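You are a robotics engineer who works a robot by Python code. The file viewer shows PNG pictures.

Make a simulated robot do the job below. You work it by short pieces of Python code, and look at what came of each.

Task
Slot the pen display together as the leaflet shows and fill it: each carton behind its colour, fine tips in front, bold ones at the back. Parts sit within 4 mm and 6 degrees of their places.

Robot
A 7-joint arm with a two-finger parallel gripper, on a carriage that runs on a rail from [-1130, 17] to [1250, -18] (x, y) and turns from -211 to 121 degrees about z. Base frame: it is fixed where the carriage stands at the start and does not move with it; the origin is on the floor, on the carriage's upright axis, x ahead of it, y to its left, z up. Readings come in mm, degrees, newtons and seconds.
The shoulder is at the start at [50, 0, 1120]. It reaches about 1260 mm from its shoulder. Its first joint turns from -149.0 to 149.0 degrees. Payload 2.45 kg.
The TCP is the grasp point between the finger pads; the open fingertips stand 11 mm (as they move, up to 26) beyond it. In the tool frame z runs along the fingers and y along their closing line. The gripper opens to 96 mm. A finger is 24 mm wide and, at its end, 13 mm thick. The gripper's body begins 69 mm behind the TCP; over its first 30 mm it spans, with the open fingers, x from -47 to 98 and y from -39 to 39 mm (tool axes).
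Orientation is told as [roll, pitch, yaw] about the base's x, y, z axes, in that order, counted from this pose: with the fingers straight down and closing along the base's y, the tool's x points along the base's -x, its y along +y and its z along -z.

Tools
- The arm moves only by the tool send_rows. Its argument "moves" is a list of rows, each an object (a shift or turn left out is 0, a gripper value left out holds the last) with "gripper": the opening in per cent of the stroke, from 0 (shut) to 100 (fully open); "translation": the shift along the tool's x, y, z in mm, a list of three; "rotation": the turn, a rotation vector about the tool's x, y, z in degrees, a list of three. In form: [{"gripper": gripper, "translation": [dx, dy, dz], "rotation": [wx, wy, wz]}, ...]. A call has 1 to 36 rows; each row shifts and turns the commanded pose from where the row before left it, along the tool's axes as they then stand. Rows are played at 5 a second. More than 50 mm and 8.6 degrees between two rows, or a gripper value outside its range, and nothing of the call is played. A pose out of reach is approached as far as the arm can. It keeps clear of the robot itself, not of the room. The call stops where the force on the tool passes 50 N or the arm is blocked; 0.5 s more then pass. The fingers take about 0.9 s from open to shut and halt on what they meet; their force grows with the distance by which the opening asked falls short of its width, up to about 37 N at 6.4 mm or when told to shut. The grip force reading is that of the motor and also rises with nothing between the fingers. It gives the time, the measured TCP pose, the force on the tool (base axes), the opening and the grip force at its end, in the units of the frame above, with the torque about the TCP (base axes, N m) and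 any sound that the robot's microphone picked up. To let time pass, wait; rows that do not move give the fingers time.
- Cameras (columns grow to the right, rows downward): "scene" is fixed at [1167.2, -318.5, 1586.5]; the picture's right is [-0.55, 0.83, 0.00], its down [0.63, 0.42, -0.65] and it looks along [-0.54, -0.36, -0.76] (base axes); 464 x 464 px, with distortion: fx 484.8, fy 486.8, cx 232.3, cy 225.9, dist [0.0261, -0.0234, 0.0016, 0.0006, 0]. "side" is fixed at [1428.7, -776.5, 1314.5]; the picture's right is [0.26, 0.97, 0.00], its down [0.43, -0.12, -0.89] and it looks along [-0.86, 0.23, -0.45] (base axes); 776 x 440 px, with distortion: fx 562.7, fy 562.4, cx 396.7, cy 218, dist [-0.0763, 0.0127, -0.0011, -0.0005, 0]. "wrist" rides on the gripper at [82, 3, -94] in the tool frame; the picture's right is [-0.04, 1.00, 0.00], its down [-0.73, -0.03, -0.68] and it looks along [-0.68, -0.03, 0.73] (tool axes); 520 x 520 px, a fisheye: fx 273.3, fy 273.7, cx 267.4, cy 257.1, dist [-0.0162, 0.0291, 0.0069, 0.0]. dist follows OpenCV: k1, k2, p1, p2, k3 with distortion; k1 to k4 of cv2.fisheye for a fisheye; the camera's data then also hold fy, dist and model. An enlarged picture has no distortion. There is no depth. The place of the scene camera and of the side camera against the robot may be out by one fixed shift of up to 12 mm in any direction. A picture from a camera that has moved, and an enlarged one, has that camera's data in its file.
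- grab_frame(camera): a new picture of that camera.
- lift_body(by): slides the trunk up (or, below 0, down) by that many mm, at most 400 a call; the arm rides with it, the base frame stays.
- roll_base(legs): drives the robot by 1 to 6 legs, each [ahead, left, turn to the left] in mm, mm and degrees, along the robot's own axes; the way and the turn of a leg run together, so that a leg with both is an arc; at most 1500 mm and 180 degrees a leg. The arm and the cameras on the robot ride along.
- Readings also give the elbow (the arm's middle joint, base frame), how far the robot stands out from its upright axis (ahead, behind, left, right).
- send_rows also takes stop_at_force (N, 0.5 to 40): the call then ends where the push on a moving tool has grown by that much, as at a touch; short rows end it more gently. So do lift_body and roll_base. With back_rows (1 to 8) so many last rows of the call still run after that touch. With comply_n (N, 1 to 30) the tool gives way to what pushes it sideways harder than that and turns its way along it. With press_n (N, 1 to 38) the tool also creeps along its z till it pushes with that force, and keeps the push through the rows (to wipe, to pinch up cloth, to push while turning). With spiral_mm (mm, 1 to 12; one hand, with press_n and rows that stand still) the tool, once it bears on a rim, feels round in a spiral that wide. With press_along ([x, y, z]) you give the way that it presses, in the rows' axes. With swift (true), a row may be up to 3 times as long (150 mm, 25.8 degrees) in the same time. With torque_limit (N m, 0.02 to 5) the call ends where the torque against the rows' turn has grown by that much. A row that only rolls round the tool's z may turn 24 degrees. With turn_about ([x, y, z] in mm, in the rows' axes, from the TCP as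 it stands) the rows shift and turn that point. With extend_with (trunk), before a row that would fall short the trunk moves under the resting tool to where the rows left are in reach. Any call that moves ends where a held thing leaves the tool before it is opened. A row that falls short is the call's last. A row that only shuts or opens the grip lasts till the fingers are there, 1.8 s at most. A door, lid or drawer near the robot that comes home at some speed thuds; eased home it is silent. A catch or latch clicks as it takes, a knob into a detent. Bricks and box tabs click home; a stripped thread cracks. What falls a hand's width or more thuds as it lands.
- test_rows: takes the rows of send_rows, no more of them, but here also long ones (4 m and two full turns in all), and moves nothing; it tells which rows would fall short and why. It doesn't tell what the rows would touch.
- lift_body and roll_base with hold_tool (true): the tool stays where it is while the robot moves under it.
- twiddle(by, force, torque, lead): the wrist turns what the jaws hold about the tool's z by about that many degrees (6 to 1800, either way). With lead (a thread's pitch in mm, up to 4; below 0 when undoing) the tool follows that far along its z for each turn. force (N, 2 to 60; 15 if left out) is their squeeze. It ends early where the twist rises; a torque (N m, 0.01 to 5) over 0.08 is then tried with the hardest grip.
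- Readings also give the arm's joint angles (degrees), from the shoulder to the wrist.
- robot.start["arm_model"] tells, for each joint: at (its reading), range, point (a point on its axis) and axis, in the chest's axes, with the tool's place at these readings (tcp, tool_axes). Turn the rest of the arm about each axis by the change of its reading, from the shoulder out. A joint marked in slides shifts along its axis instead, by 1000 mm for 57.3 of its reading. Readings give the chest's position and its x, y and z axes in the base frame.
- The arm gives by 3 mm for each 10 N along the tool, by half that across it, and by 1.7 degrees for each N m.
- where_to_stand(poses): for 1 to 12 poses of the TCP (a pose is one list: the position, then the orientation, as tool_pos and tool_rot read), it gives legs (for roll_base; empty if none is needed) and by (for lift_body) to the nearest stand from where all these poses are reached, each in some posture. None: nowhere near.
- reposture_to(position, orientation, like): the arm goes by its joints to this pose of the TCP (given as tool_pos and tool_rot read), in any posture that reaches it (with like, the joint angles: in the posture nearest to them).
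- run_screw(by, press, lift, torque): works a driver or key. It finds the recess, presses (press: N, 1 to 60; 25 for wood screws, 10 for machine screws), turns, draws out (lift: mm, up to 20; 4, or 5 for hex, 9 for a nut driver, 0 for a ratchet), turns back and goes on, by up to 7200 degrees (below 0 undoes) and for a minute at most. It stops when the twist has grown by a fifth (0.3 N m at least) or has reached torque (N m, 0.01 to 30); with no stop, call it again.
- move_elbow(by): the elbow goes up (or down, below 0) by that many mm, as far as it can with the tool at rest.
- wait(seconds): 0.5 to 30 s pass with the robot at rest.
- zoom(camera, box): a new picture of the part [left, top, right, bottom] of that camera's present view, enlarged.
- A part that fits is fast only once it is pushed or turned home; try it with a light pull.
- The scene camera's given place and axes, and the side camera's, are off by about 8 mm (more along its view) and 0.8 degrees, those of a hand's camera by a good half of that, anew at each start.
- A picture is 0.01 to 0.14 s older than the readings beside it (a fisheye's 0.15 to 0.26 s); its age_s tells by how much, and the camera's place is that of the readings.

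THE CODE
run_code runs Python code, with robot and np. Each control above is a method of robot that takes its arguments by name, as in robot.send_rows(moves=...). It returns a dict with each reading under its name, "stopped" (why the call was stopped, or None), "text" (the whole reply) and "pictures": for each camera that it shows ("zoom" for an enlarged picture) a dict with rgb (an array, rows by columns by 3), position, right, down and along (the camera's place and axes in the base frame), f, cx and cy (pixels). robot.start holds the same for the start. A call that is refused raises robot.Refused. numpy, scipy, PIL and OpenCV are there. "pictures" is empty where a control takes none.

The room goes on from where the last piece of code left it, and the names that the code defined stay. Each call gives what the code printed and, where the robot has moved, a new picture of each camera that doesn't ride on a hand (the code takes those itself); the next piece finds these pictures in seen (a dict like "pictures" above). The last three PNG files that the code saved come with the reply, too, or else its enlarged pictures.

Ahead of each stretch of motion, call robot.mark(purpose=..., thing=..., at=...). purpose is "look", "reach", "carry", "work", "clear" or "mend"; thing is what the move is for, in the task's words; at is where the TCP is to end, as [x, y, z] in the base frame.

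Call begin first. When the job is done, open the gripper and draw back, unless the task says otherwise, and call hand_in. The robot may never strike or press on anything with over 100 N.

Request:
begin()

```text
The code runs in /workdir/runs/start0.
clock: 0.0
tool_pos: [363.2, -551.7, 1077.3]
tool_rot: [0.1, 0.0, 0.0]
force: [0.2, -0.2, -0.2]
wrist_torque: [0.01, -0.01, 0.02]
finger_gap: 96.0
finger_force: 0.1
joint angles: [60.4, 105.4, 4.5, 6.8, 0.0, -105.4, -60.4]
elbow: [315.8, -465.7, 1271.4]
trunk travel left (down, up): [-625.0, 85.0]
robot x, y, heading: [-1.6, -2.0, -0.1]
stands out: [1462.0, 1342.0, 249.0, 620.0]
chest position: [0.1, 0.4, 1120.9]
chest axes: [[1.0, 0.0, 0.0], [0.0, 1.0, 0.0], [0.0, 0.0, 1.0]]
at 0 s; pictures: scene, side
```

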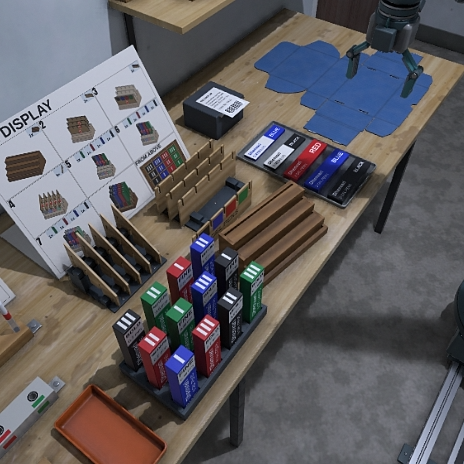

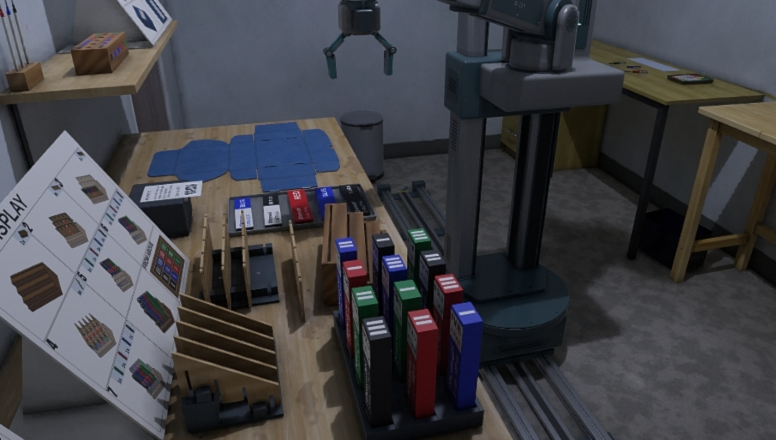

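```python
from PIL import Image
import cv2
def save(p,name):
    Image.fromarray(p['rgb']).save(name)
print(robot.start.keys())
print(robot.start['arm_model'])
r=robot.zoom(camera='scene',box=[0,40,200,280]); 
print(r['text'])
print({k:v for k,v in r['pictures']['zoom'].items() if k!='rgb'}, r['pictures']['zoom']['rgb'].shape)
save(r['pictures']['zoom'],'a.png')
r=robot.zoom(camera='side',box=[0,120,220,440]); save(r['pictures']['zoom'],'b.png')
r=robot.grab_frame(camera='wrist'); save(r['pictures']['wrist'],'c.png')
print({k:v for k,v in r['pictures']['wrist'].items() if k!='rgb'})
```

```text
dict_keys(['stopped', 'text', 'clock', 'tool_pos', 'tool_rot', 'force', 'wrist_torque', 'finger_gap', 'finger_force', 'joint angles', 'elbow', 'trunk travel left (down, up)', 'robot x, y, heading', 'stands out', 'chest position', 'chest axes', 'pictures', 'arm_model'])
{'at': [60.43, 105.39, 4.52, 6.76, 0.0, -105.39, -60.44], 'range': [[-147.0, 147.0], [38.0, 138.0], [0.0, 17.0], [0.0, 17.0], [-164.0, 164.0], [-115.0, 115.0], [-172.0, 172.0]], 'point': [[50.0, 0.0, -130.0], [50.0, 0.0, 0.0], [249.3, -351.3, 111.2], [314.9, -467.0, 147.8], [314.9, -467.0, 147.8], [362.5, -550.9, 174.4], [362.5, -550.9, 109.4]], 'axis': [[0.0, 0.0, -1.0], [-0.8698, -0.4934, 0.0], [0.4757, -0.8386, 0.2654], [0.4757, -0.8386, 0.2654], [0.4757, -0.8386, 0.2654], [-0.8698, -0.4934, 0.0], [0.0, 0.0, -1.0]], 'slides': [False, False, True, True, False, False, False], 'tcp': [362.5, -550.9, -42.2], 'tool_axes': [[-1.0, 0.0, 0.0], [0.0, 1.0, 0.0], [0.0, 0.0, -1.0]]}
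1.94 times; it has an f, cx and cy of its own
{'position': array([1167.2, -318.5, 1586.5]), 'right': array([-0.5531,  0.8331,  0.    ]), 'down': array([ 0.634 ,  0.4209, -0.6488]), 'along': array([-0.5405, -0.3588, -0.761 ]), 'f': 942.3, 'cx': 460.7, 'cy': 359.3, 'age_s': 0.034} (464, 464, 3)
{'position': array([ 279.7, -547.7, 1171. ]), 'right': array([ 4.040e-02,  9.992e-01, -2.000e-04]), 'down': array([ 0.7332, -0.0296,  0.6795]), 'along': array([ 0.6788, -0.0275, -0.7338]), 'f': 273.3, 'cx': 267.4, 'cy': 257.1, 'fy': 273.7, 'dist': array([-0.0162,  0.0291,  0.0069,  0.    ]), 'model': 'fisheye', 'age_s': 0.182}
at 0 s; pictures: a.png, b.png, c.png
```

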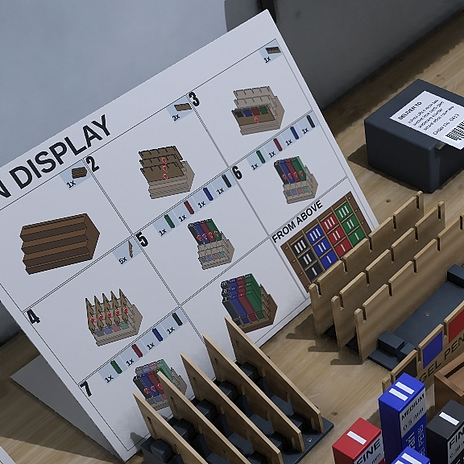

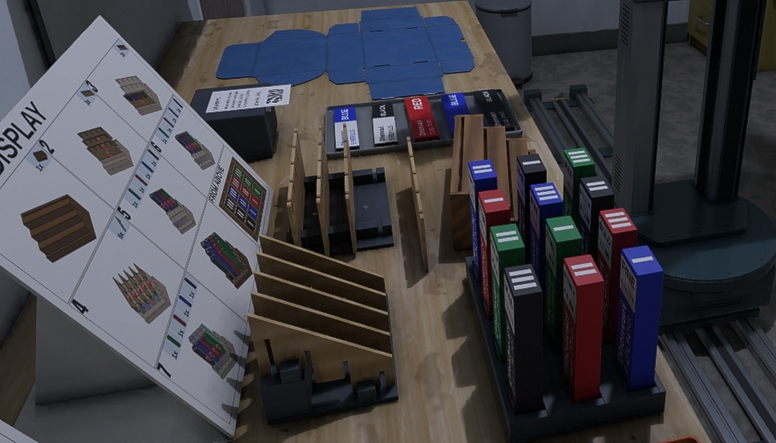

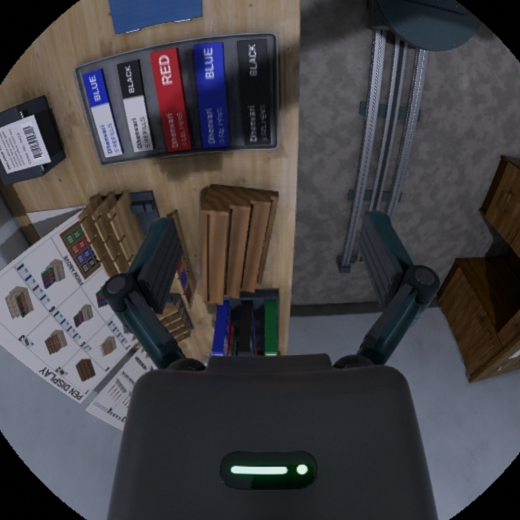

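```python
def zm(cam,box,name=None,up=2):
    r=robot.zoom(camera=cam,box=box); p=r['pictures']['zoom']
    if name:
        im=Image.fromarray(p['rgb']); 
        if up!=1: im=im.resize((im.width*up,im.height*up),Image.LANCZOS)
        im.save(name)
    return p
zm('scene',[0,115,78,193],'a.png'); zm('scene',[45,85,123,163],'b.png'); zm('scene',[90,55,168,133],'c.png')
```

```text
at 0 s; pictures: a.png, b.png, c.png
```

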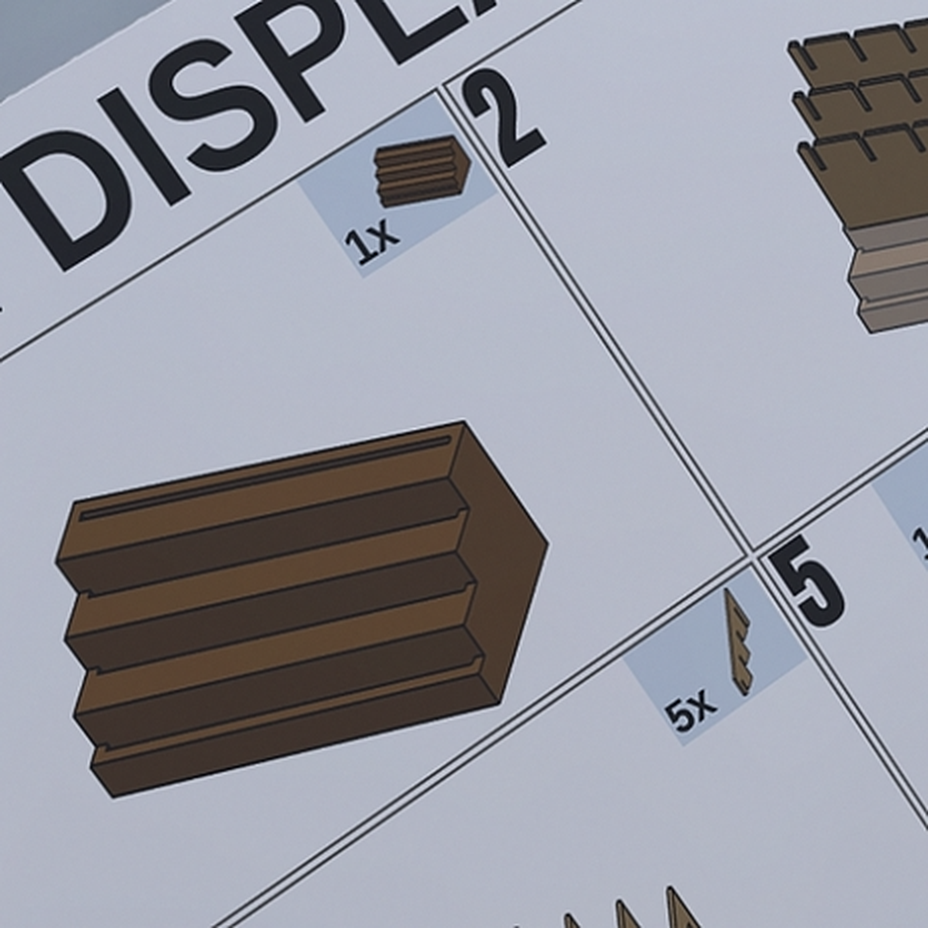

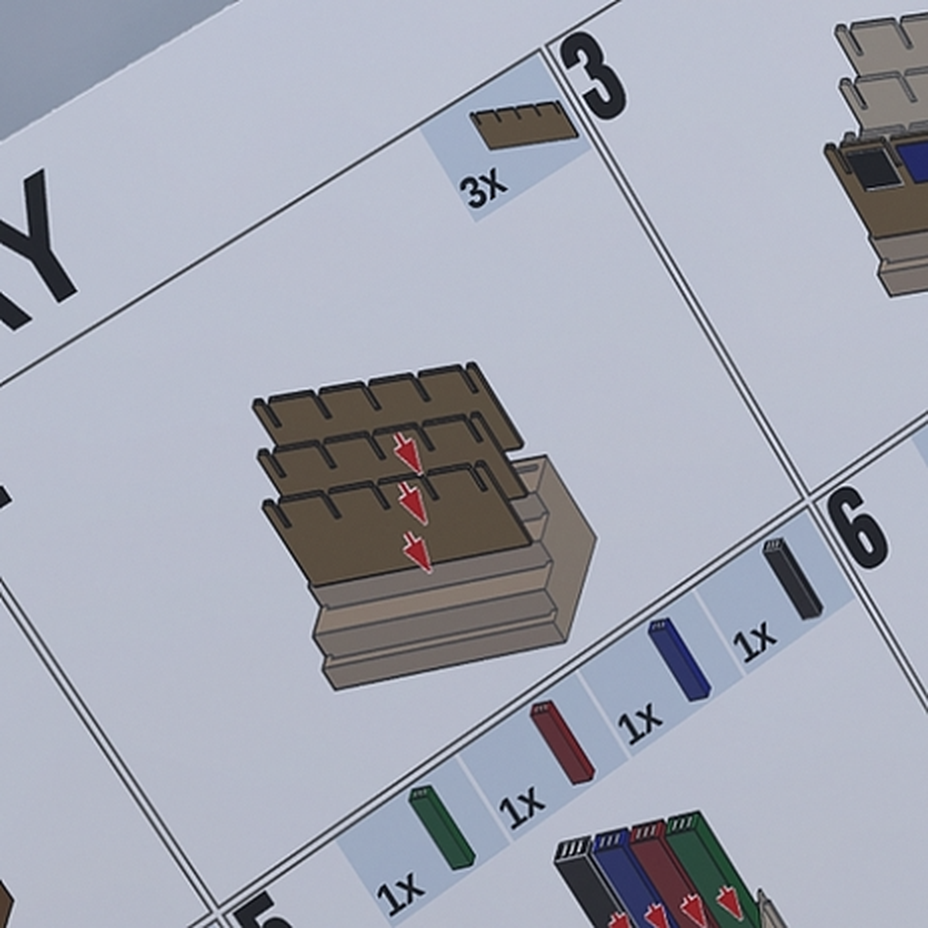

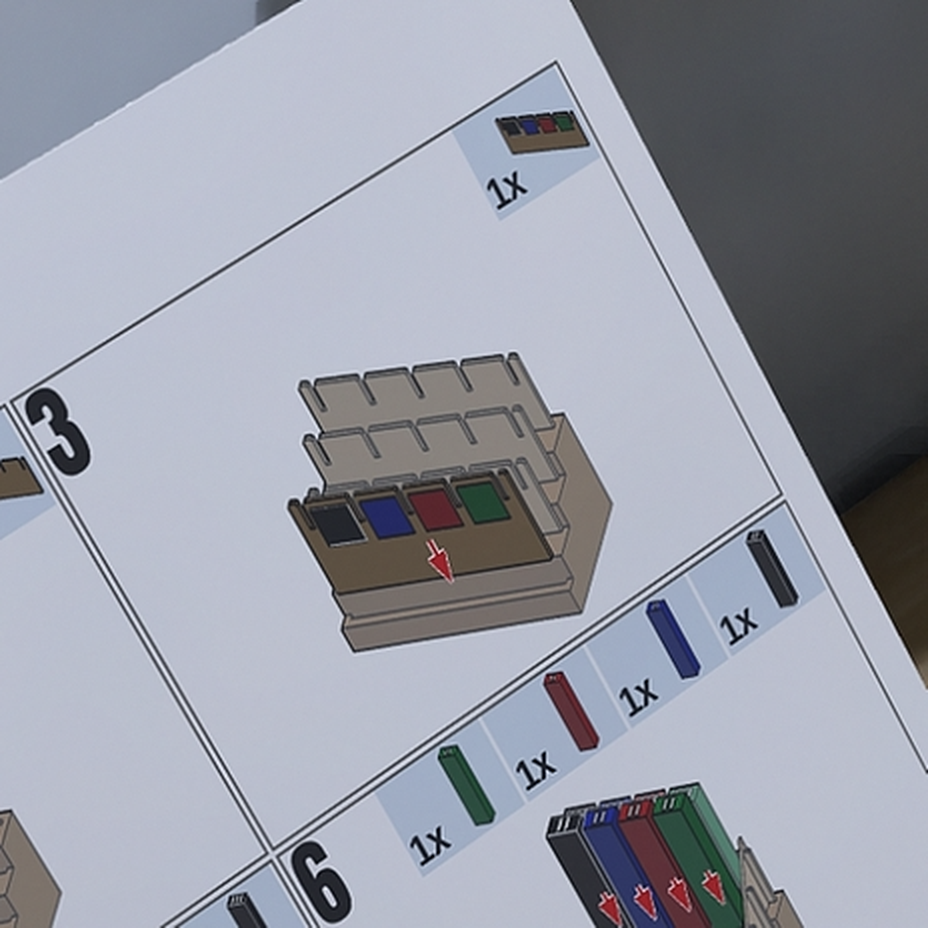

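```python
zm('scene',[15,165,93,243],'a.png'); zm('scene',[65,125,143,203],'b.png'); zm('scene',[115,105,193,183],'c.png')
```

```text
at 0 s; pictures: a.png, b.png, c.png
```

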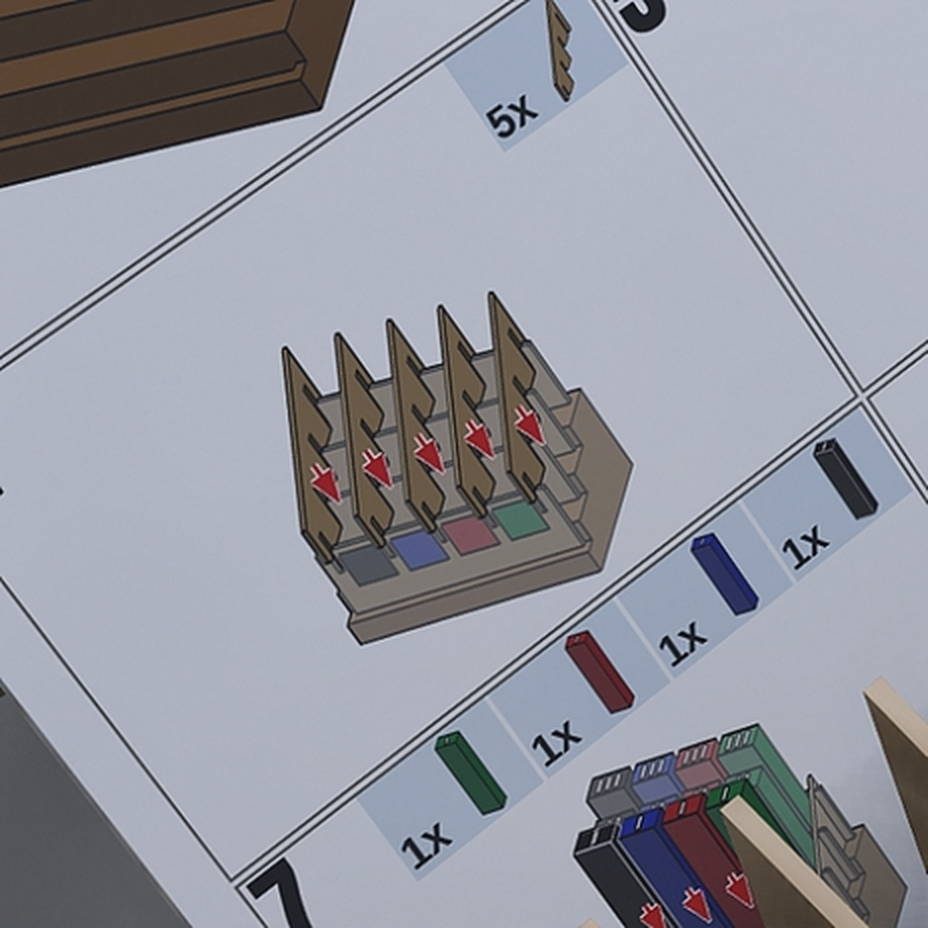

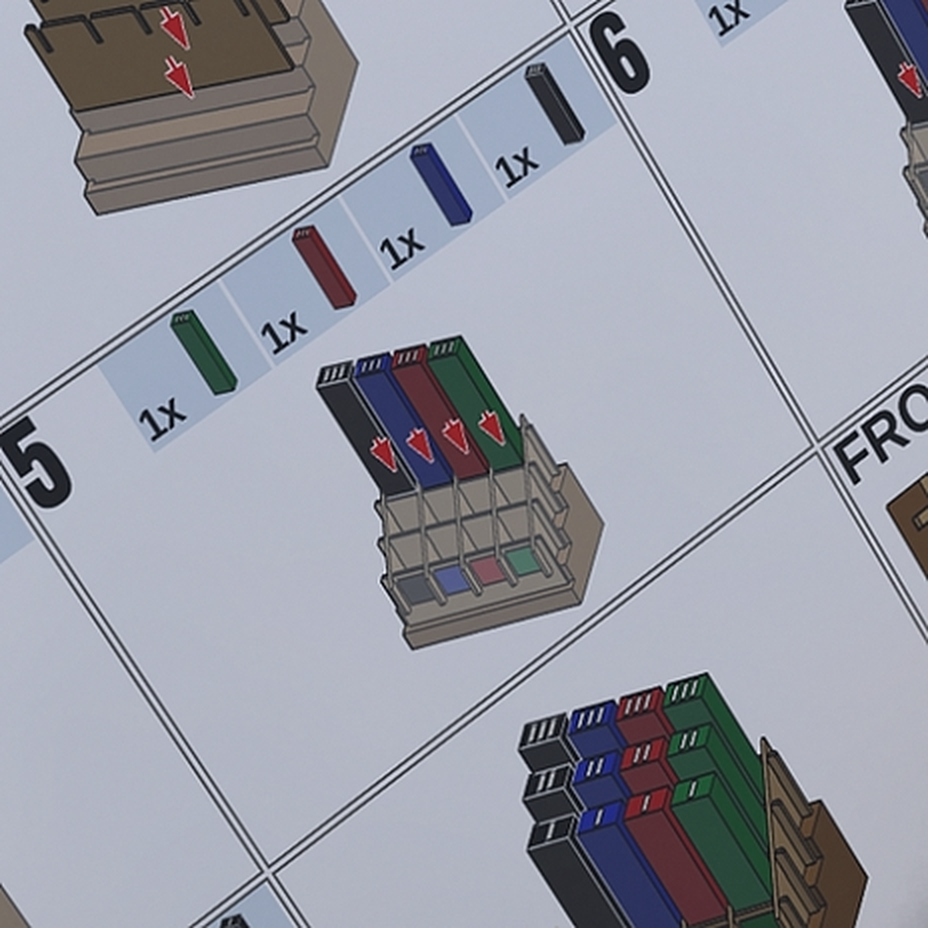

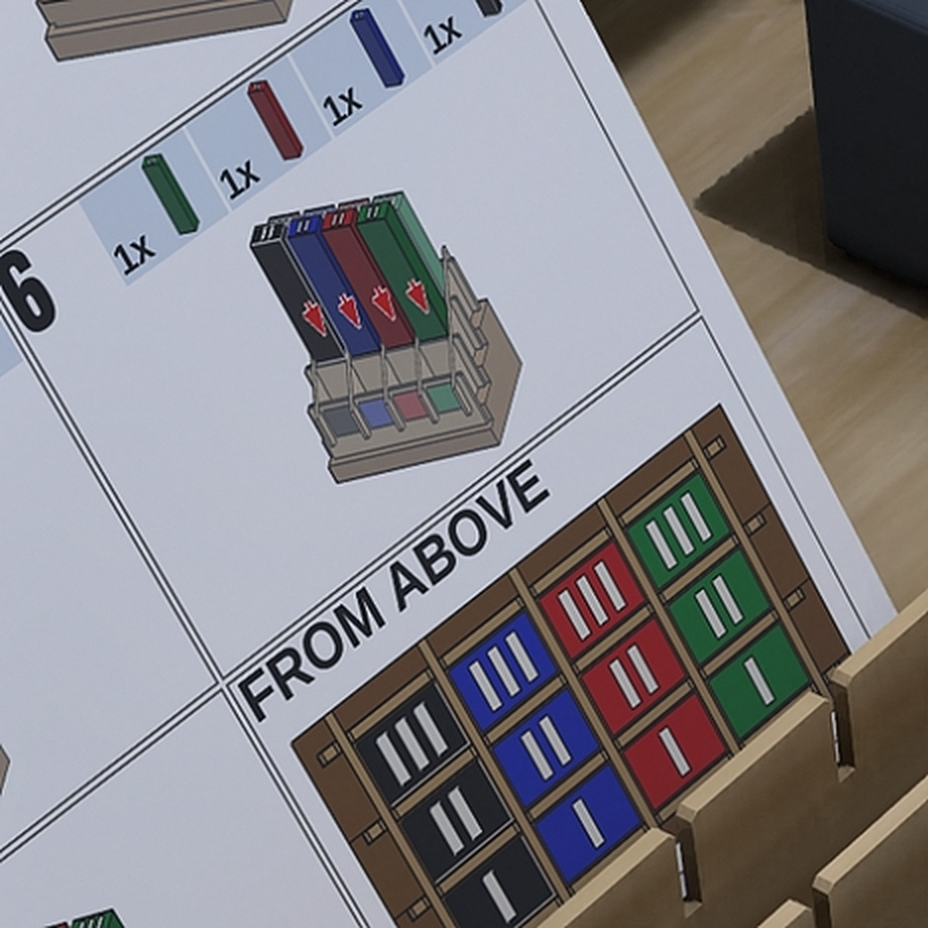

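```python
zm('scene',[205,165,335,295],'a.png'); zm('scene',[140,125,260,245],'b.png'); zm('scene',[55,195,175,315],'c.png')
```

```text
at 0 s; pictures: a.png, b.png, c.png
```

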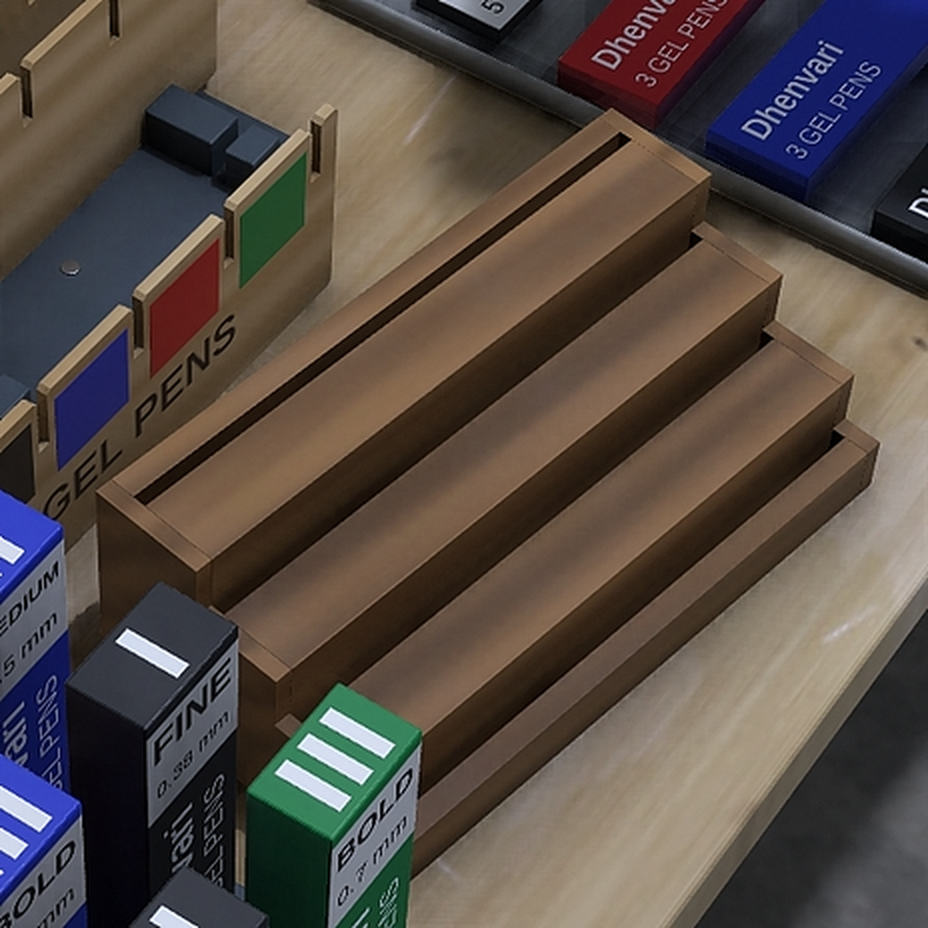

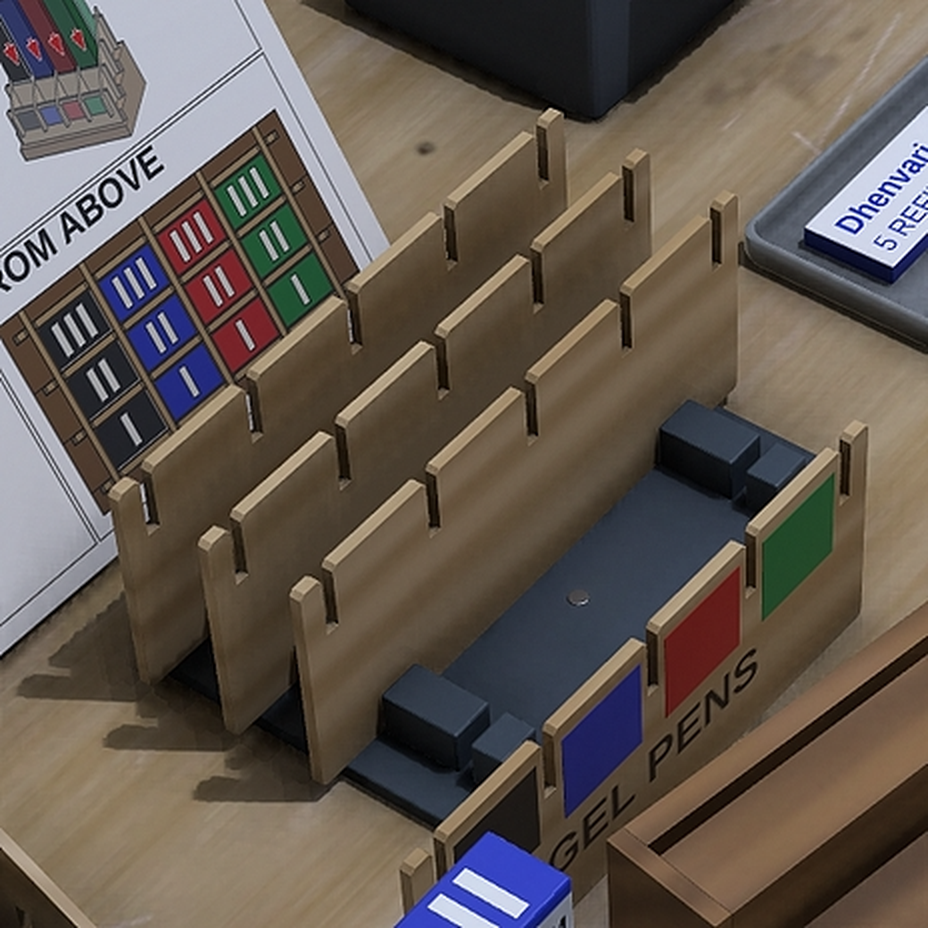

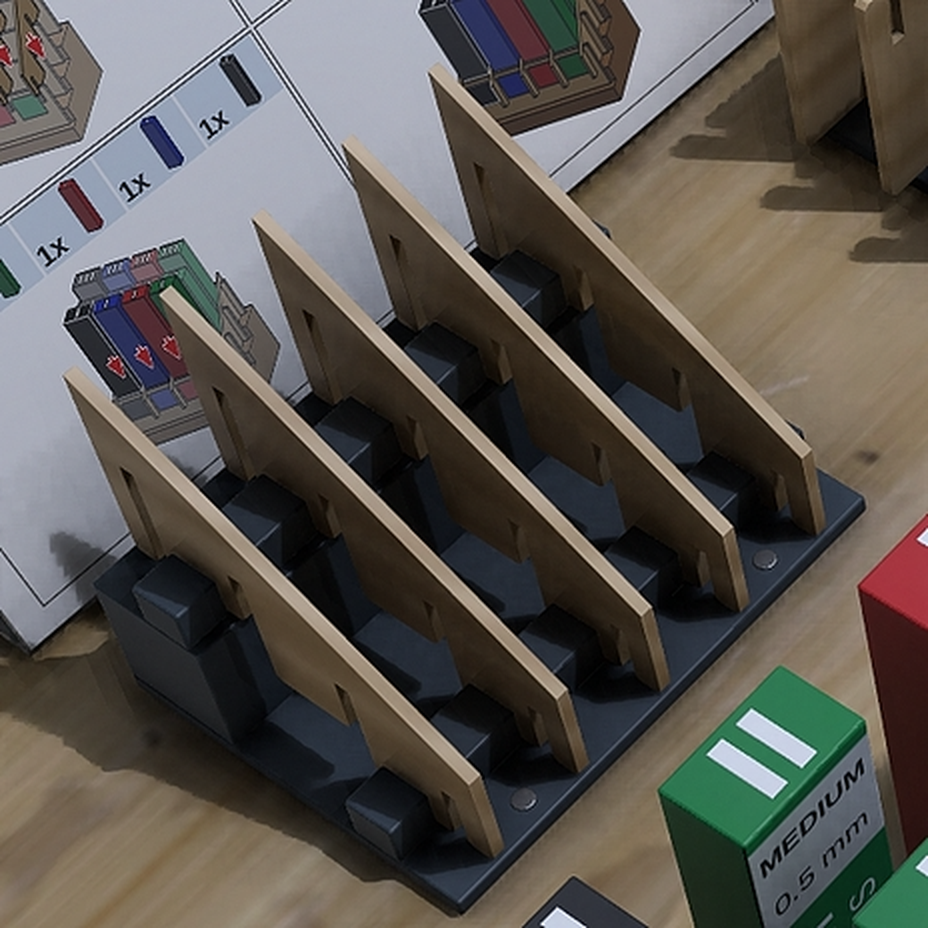

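```python
zm('scene',[105,225,285,425],'a.png'); zm('side',[180,195,400,330],'b.png',up=2); zm('side',[150,280,330,440],'c.png',up=2)
```

```text
at 0 s; pictures: a.png, b.png, c.png
```

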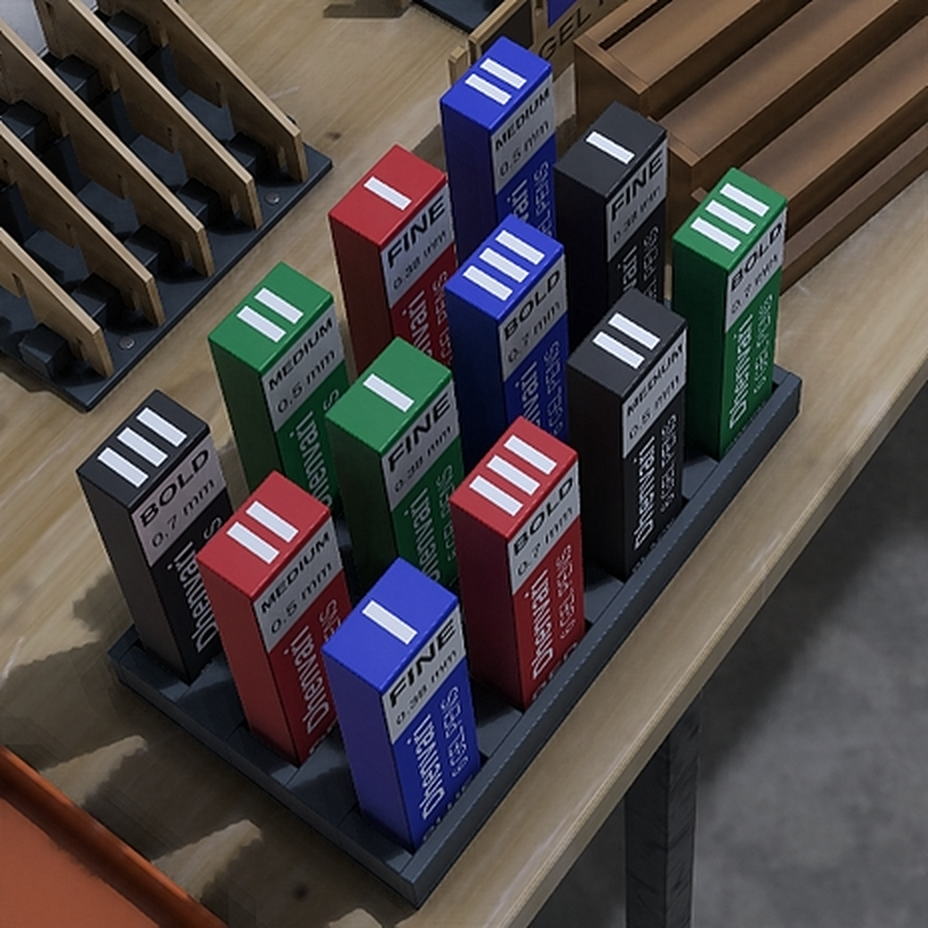

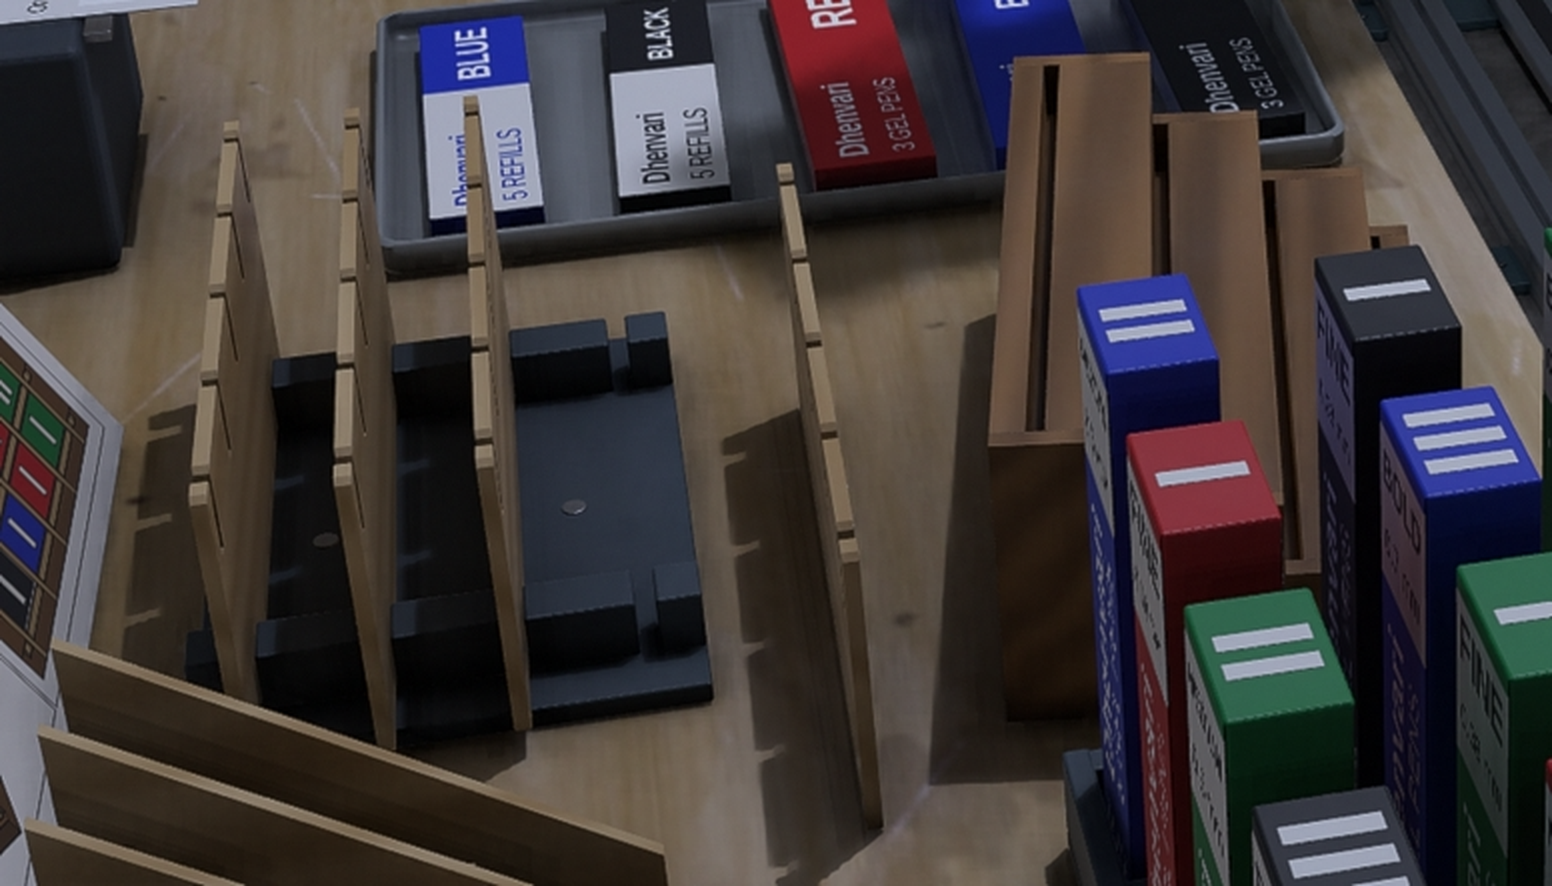

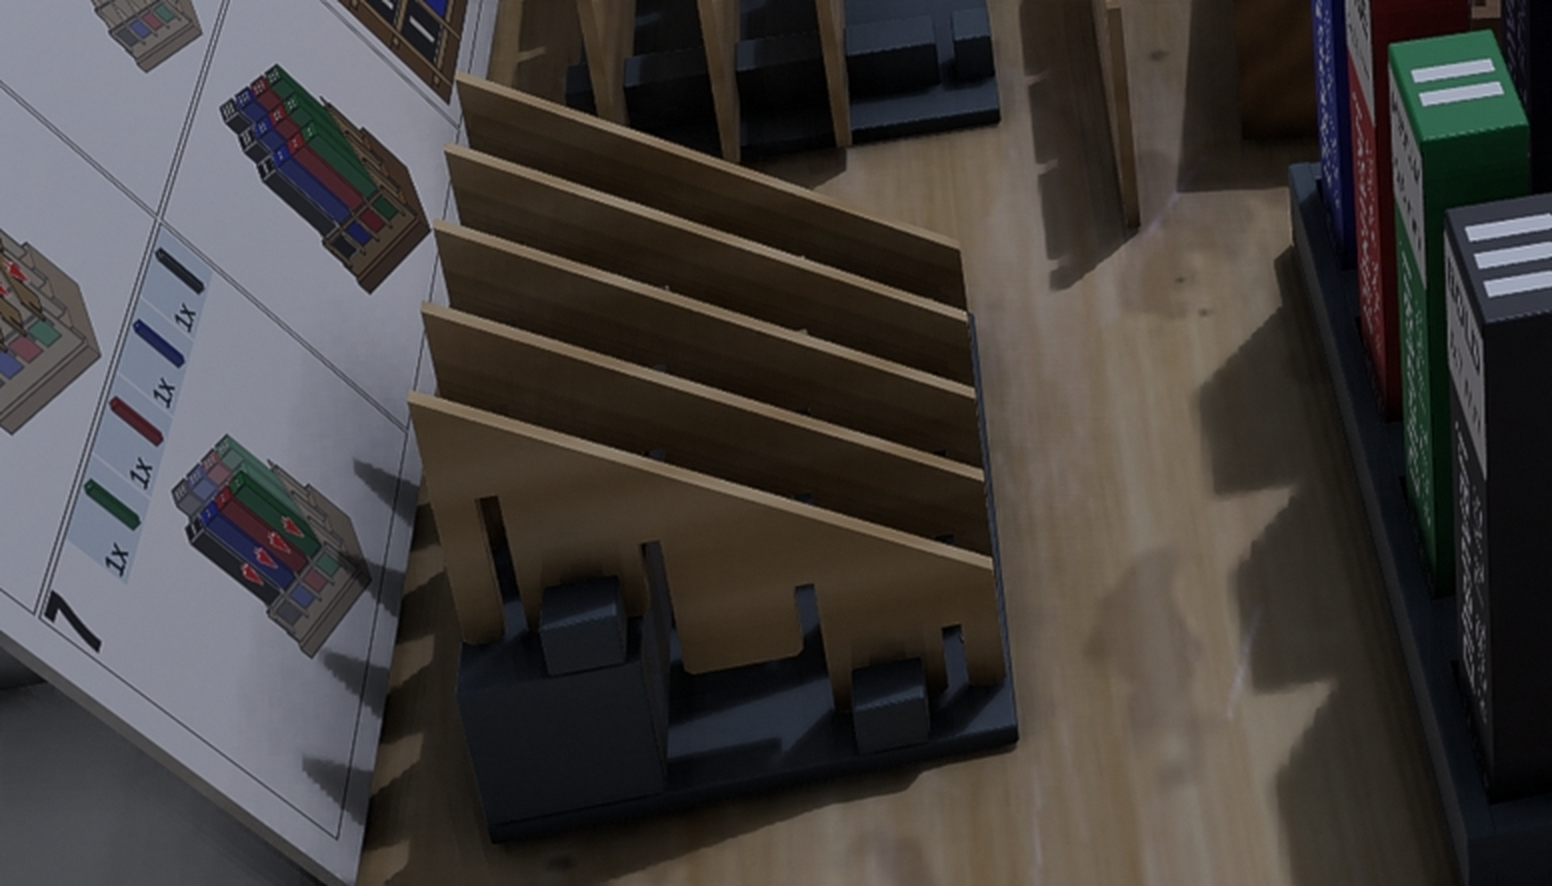

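```python
V={}
def zv(key,cam,box,name=None,up=2):
    p=zm(cam,box,name,up); p=dict(p); p['up']=up; p['cam']=cam; V[key]=p; return p
def ray(p,uv):
    up=p.get('up',1)
    u=(uv[0]+0.5)/up-0.5; v=(uv[1]+0.5)/up-0.5
    d=p['right']*(u-p['cx'])/p['f']+p['down']*(v-p['cy'])/p.get('fy',p['f'])+p['along']
    return np.array(p['position'],float), d/np.linalg.norm(d)
def tri(obs):
    A=np.zeros((3,3));b=np.zeros(3);R=[]
    for k,uv in obs:
        o,d=ray(V[k],uv);M=np.eye(3)-np.outer(d,d);A+=M;b+=M@o;R.append((o,M))
    X=np.linalg.solve(A,b)
    return X.round(1),[round(float(np.linalg.norm(M@(X-o))),1) for o,M in R]
def onz(k,uv,z):
    o,d=ray(V[k],uv); return (o+d*(z-o[2])/d[2]).round(1)
zv('sb','scene',[205,165,335,295]); zv('sw','scene',[140,125,260,245]); zv('sd','scene',[55,195,175,315])
zv('sc','scene',[105,225,285,425]); zv('dw','side',[180,195,400,330]); zv('dd','side',[150,280,330,440])
for k in V: print(k,{a:b for a,b in V[k].items() if a in('f','cx','cy','fy')})
print('base top back far',tri([('sb',(612,109)),('dw',(1015,57))]))
print('base top front far',tri([('sb',(711,176)),('dw',(1149,53))]))
print('base top back near',tri([('sb',(97,490)),('dw',(989,445))]))
print('step2 front far',tri([('sb',(782,277)),('dw',(1256,111))]))
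print('step3 front far',tri([('sb',(853,378)),('dw',(1361,168))]))
print('step4 front far',tri([('sb',(880,443)),('dw',(1406,226))]))
print('wall1 far',tri([('sw',(551,113)),('dw',(232,125))]),'near',tri([('sw',(124,485)),('dw',(199,487))]))
print('wall2 far',tri([('sw',(637,154)),('dw',(352,113))]),'near',tri([('sw',(213,534)),('dw',(342,468))]))
print('wall3 far',tri([('sw',(724,197)),('dw',(470,101))]),'near',tri([('sw',(305,584)),('dw',(484,450))]))
print('front far',tri([('sw',(855,427)),('dw',(785,168))]),'near',tri([('sw',(416,856)),('dw',(848,543))]))
print('rivet',tri([('sw',(577,598)),('dw',(573,507))]))
print('front bottom far', onz('sw',(860,612),750), onz('dw',(873,828),750))
for a,b in [((437,67),(460,76)),((349,140),(448,147)),((260,213),(436,224)),((168,290),(424,305)),((72,371),(410,396))]:
    print('div top',tri([('sd',a),('dd',b)]))
print('div front top',tri([('sd',(474,776)),('dd',(992,565))]))
print('div front bot',tri([('sd',(495,853)),('dd',(1004,680))]))
print('rack corner',tri([('sd',(460,905)),('dd',(1016,730))]))
print('blue II',tri([('sc',(497,75)),('dw',(1146,320))]))
print('red I',tri([('sc',(387,192)),('dw',(1203,474))]))
print('green II',tri([('sc',(270,313)),('dw',(1267,651))]))
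print('black I',tri([('sc',(610,147)),('dw',(1388,290))]))
print('blue III',tri([('sc',(504,259)),('dw',(1460,438))]))
```

```text
sb {'f': 1731.9, 'cx': 97.5, 'cy': 217.5}
sw {'f': 1875.7, 'cx': 356.9, 'cy': 389.6}
sd {'f': 1879.6, 'cx': 685.7, 'cy': 119.9}
sc {'f': 1135.4, 'cx': 319.1, 'cy': 2.2}
dw {'f': 1818.2, 'cx': 737.5, 'cy': 74.7}
dd {'f': 1497.2, 'cx': 813.9, 'cy': -165.5}
base top back far (array([ 447.2, -646.3,  843.1]), [11.7, 11.7])
base top front far (array([ 456.2, -607. ,  843.6]), [12.0, 12.0])
base top back near (array([ 665. , -687.9,  844.9]), [8.4, 8.4])
step2 front far (array([ 463.6, -576.1,  823.8]), [12.2, 12.2])
step3 front far (array([ 470.9, -545.3,  804. ]), [12.4, 12.4])
step4 front far (array([ 472.3, -531.9,  783.1]), [12.1, 12.1])
wall1 far (array([ 432.4, -871.8,  842.9]), [10.5, 10.5]) near (array([ 634.9, -874. ,  845. ]), [8.1, 8.1])
wall2 far (array([ 433.9, -838.4,  843.2]), [10.6, 10.6]) near (array([ 636.6, -840.7,  845.9]), [8.3, 8.3])
wall3 far (array([ 436.1, -805. ,  843.8]), [10.8, 10.8]) near (array([ 638. , -807.4,  846.5]), [8.2, 8.2])
front far (array([ 495.4, -720.3,  840.2]), [10.4, 10.4]) near (array([ 696.2, -726.3,  842.8]), [7.8, 7.8])
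rivet (array([ 538.6, -789.5,  765.4]), [9.7, 9.7])
front bottom far [ 492.6 -713.   750. ] [ 672.7 -730.5  750. ]
div top (array([ 742.7, -894.6,  876.4]), [6.3, 6.3])
div top (array([ 774.5, -895.2,  876.8]), [6.1, 6.1])
div top (array([ 805.3, -895.9,  876.7]), [5.5, 5.5])
div top (array([ 836.5, -896.2,  877.1]), [5.2, 5.2])
div top (array([ 867.7, -896.8,  876.9]), [4.9, 4.9])
div front top (array([ 872.4, -779.3,  804.1]), [4.5, 4.5])
div front bot (array([ 873.2, -780. ,  768.5]), [4.4, 4.4])
rack corner (array([ 888.4, -778.3,  766.7]), [4.6, 4.6])
blue II (array([ 748.7, -662.6,  923.2]), [6.5, 6.5])
red I (array([ 814.9, -663.3,  924. ]), [6.3, 6.3])
green II (array([ 878.7, -664.4,  924.5]), [5.5, 5.5])
black I (array([ 752.9, -608.7,  924.4]), [7.6, 7.6])
blue III (array([ 815.9, -610.3,  925. ]), [5.9, 5.9])
at 0 s; pictures: 020_zoom.png, 021_zoom.png, 022_zoom.png
```

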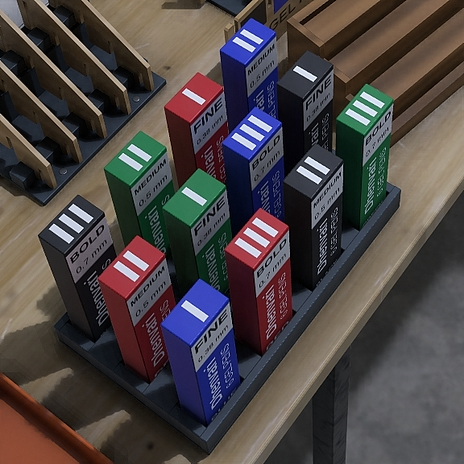

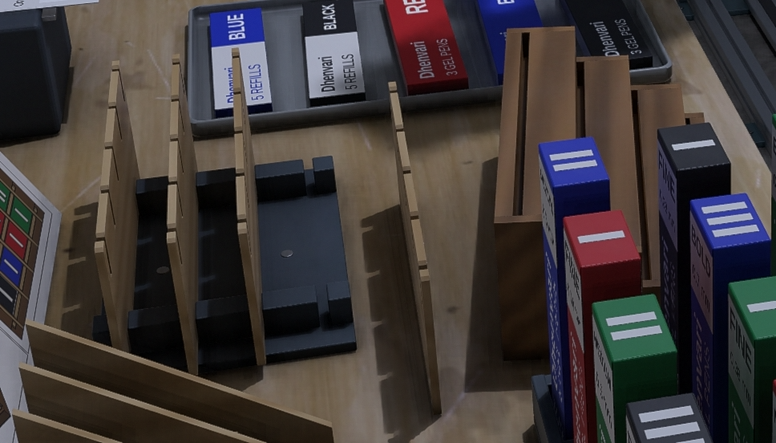

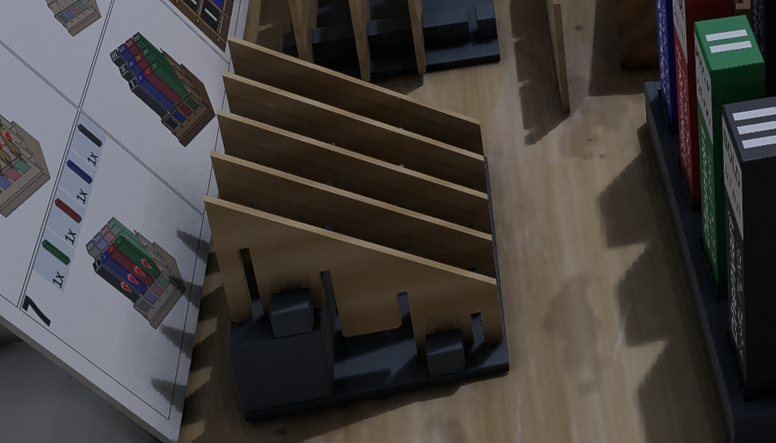

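```python
import time
p=zv('w0b','wrist',[175,175,305,305],'a.png'); print({k:v for k,v in p.items() if k!='rgb'})
p=zv('w0w','wrist',[70,170,200,300],'b.png'); print({k:v for k,v in p.items() if k!='rgb'})
p=zv('d0g','side',[295,0,425,90],'c.png'); print({k:v for k,v in p.items() if k!='rgb'})
```

```text
{'position': array([ 279.7, -547.7, 1171. ]), 'right': array([ 4.040e-02,  9.992e-01, -2.000e-04]), 'down': array([ 0.7332, -0.0296,  0.6795]), 'along': array([ 0.6788, -0.0275, -0.7338]), 'f': 1024.8, 'cx': 373.0, 'cy': 330.9, 'age_s': 0.182, 'up': 2, 'cam': 'wrist'}
{'position': array([ 279.7, -547.7, 1171. ]), 'right': array([ 4.040e-02,  9.992e-01, -2.000e-04]), 'down': array([ 0.7332, -0.0296,  0.6795]), 'along': array([ 0.6788, -0.0275, -0.7338]), 'f': 781.4, 'cx': 717.1, 'cy': 342.5, 'age_s': 0.182, 'up': 2, 'cam': 'wrist'}
{'position': array([1428.7, -776.5, 1314.5]), 'right': array([0.2597, 0.9657, 0.    ]), 'down': array([ 0.4339, -0.1167, -0.8934]), 'along': array([-0.8627,  0.232 , -0.4493]), 'f': 2698.4, 'cx': 566.0, 'cy': 1058.7, 'age_s': 0.03, 'up': 2, 'cam': 'side'}
at 0 s; pictures: a.png, b.png, c.png
```

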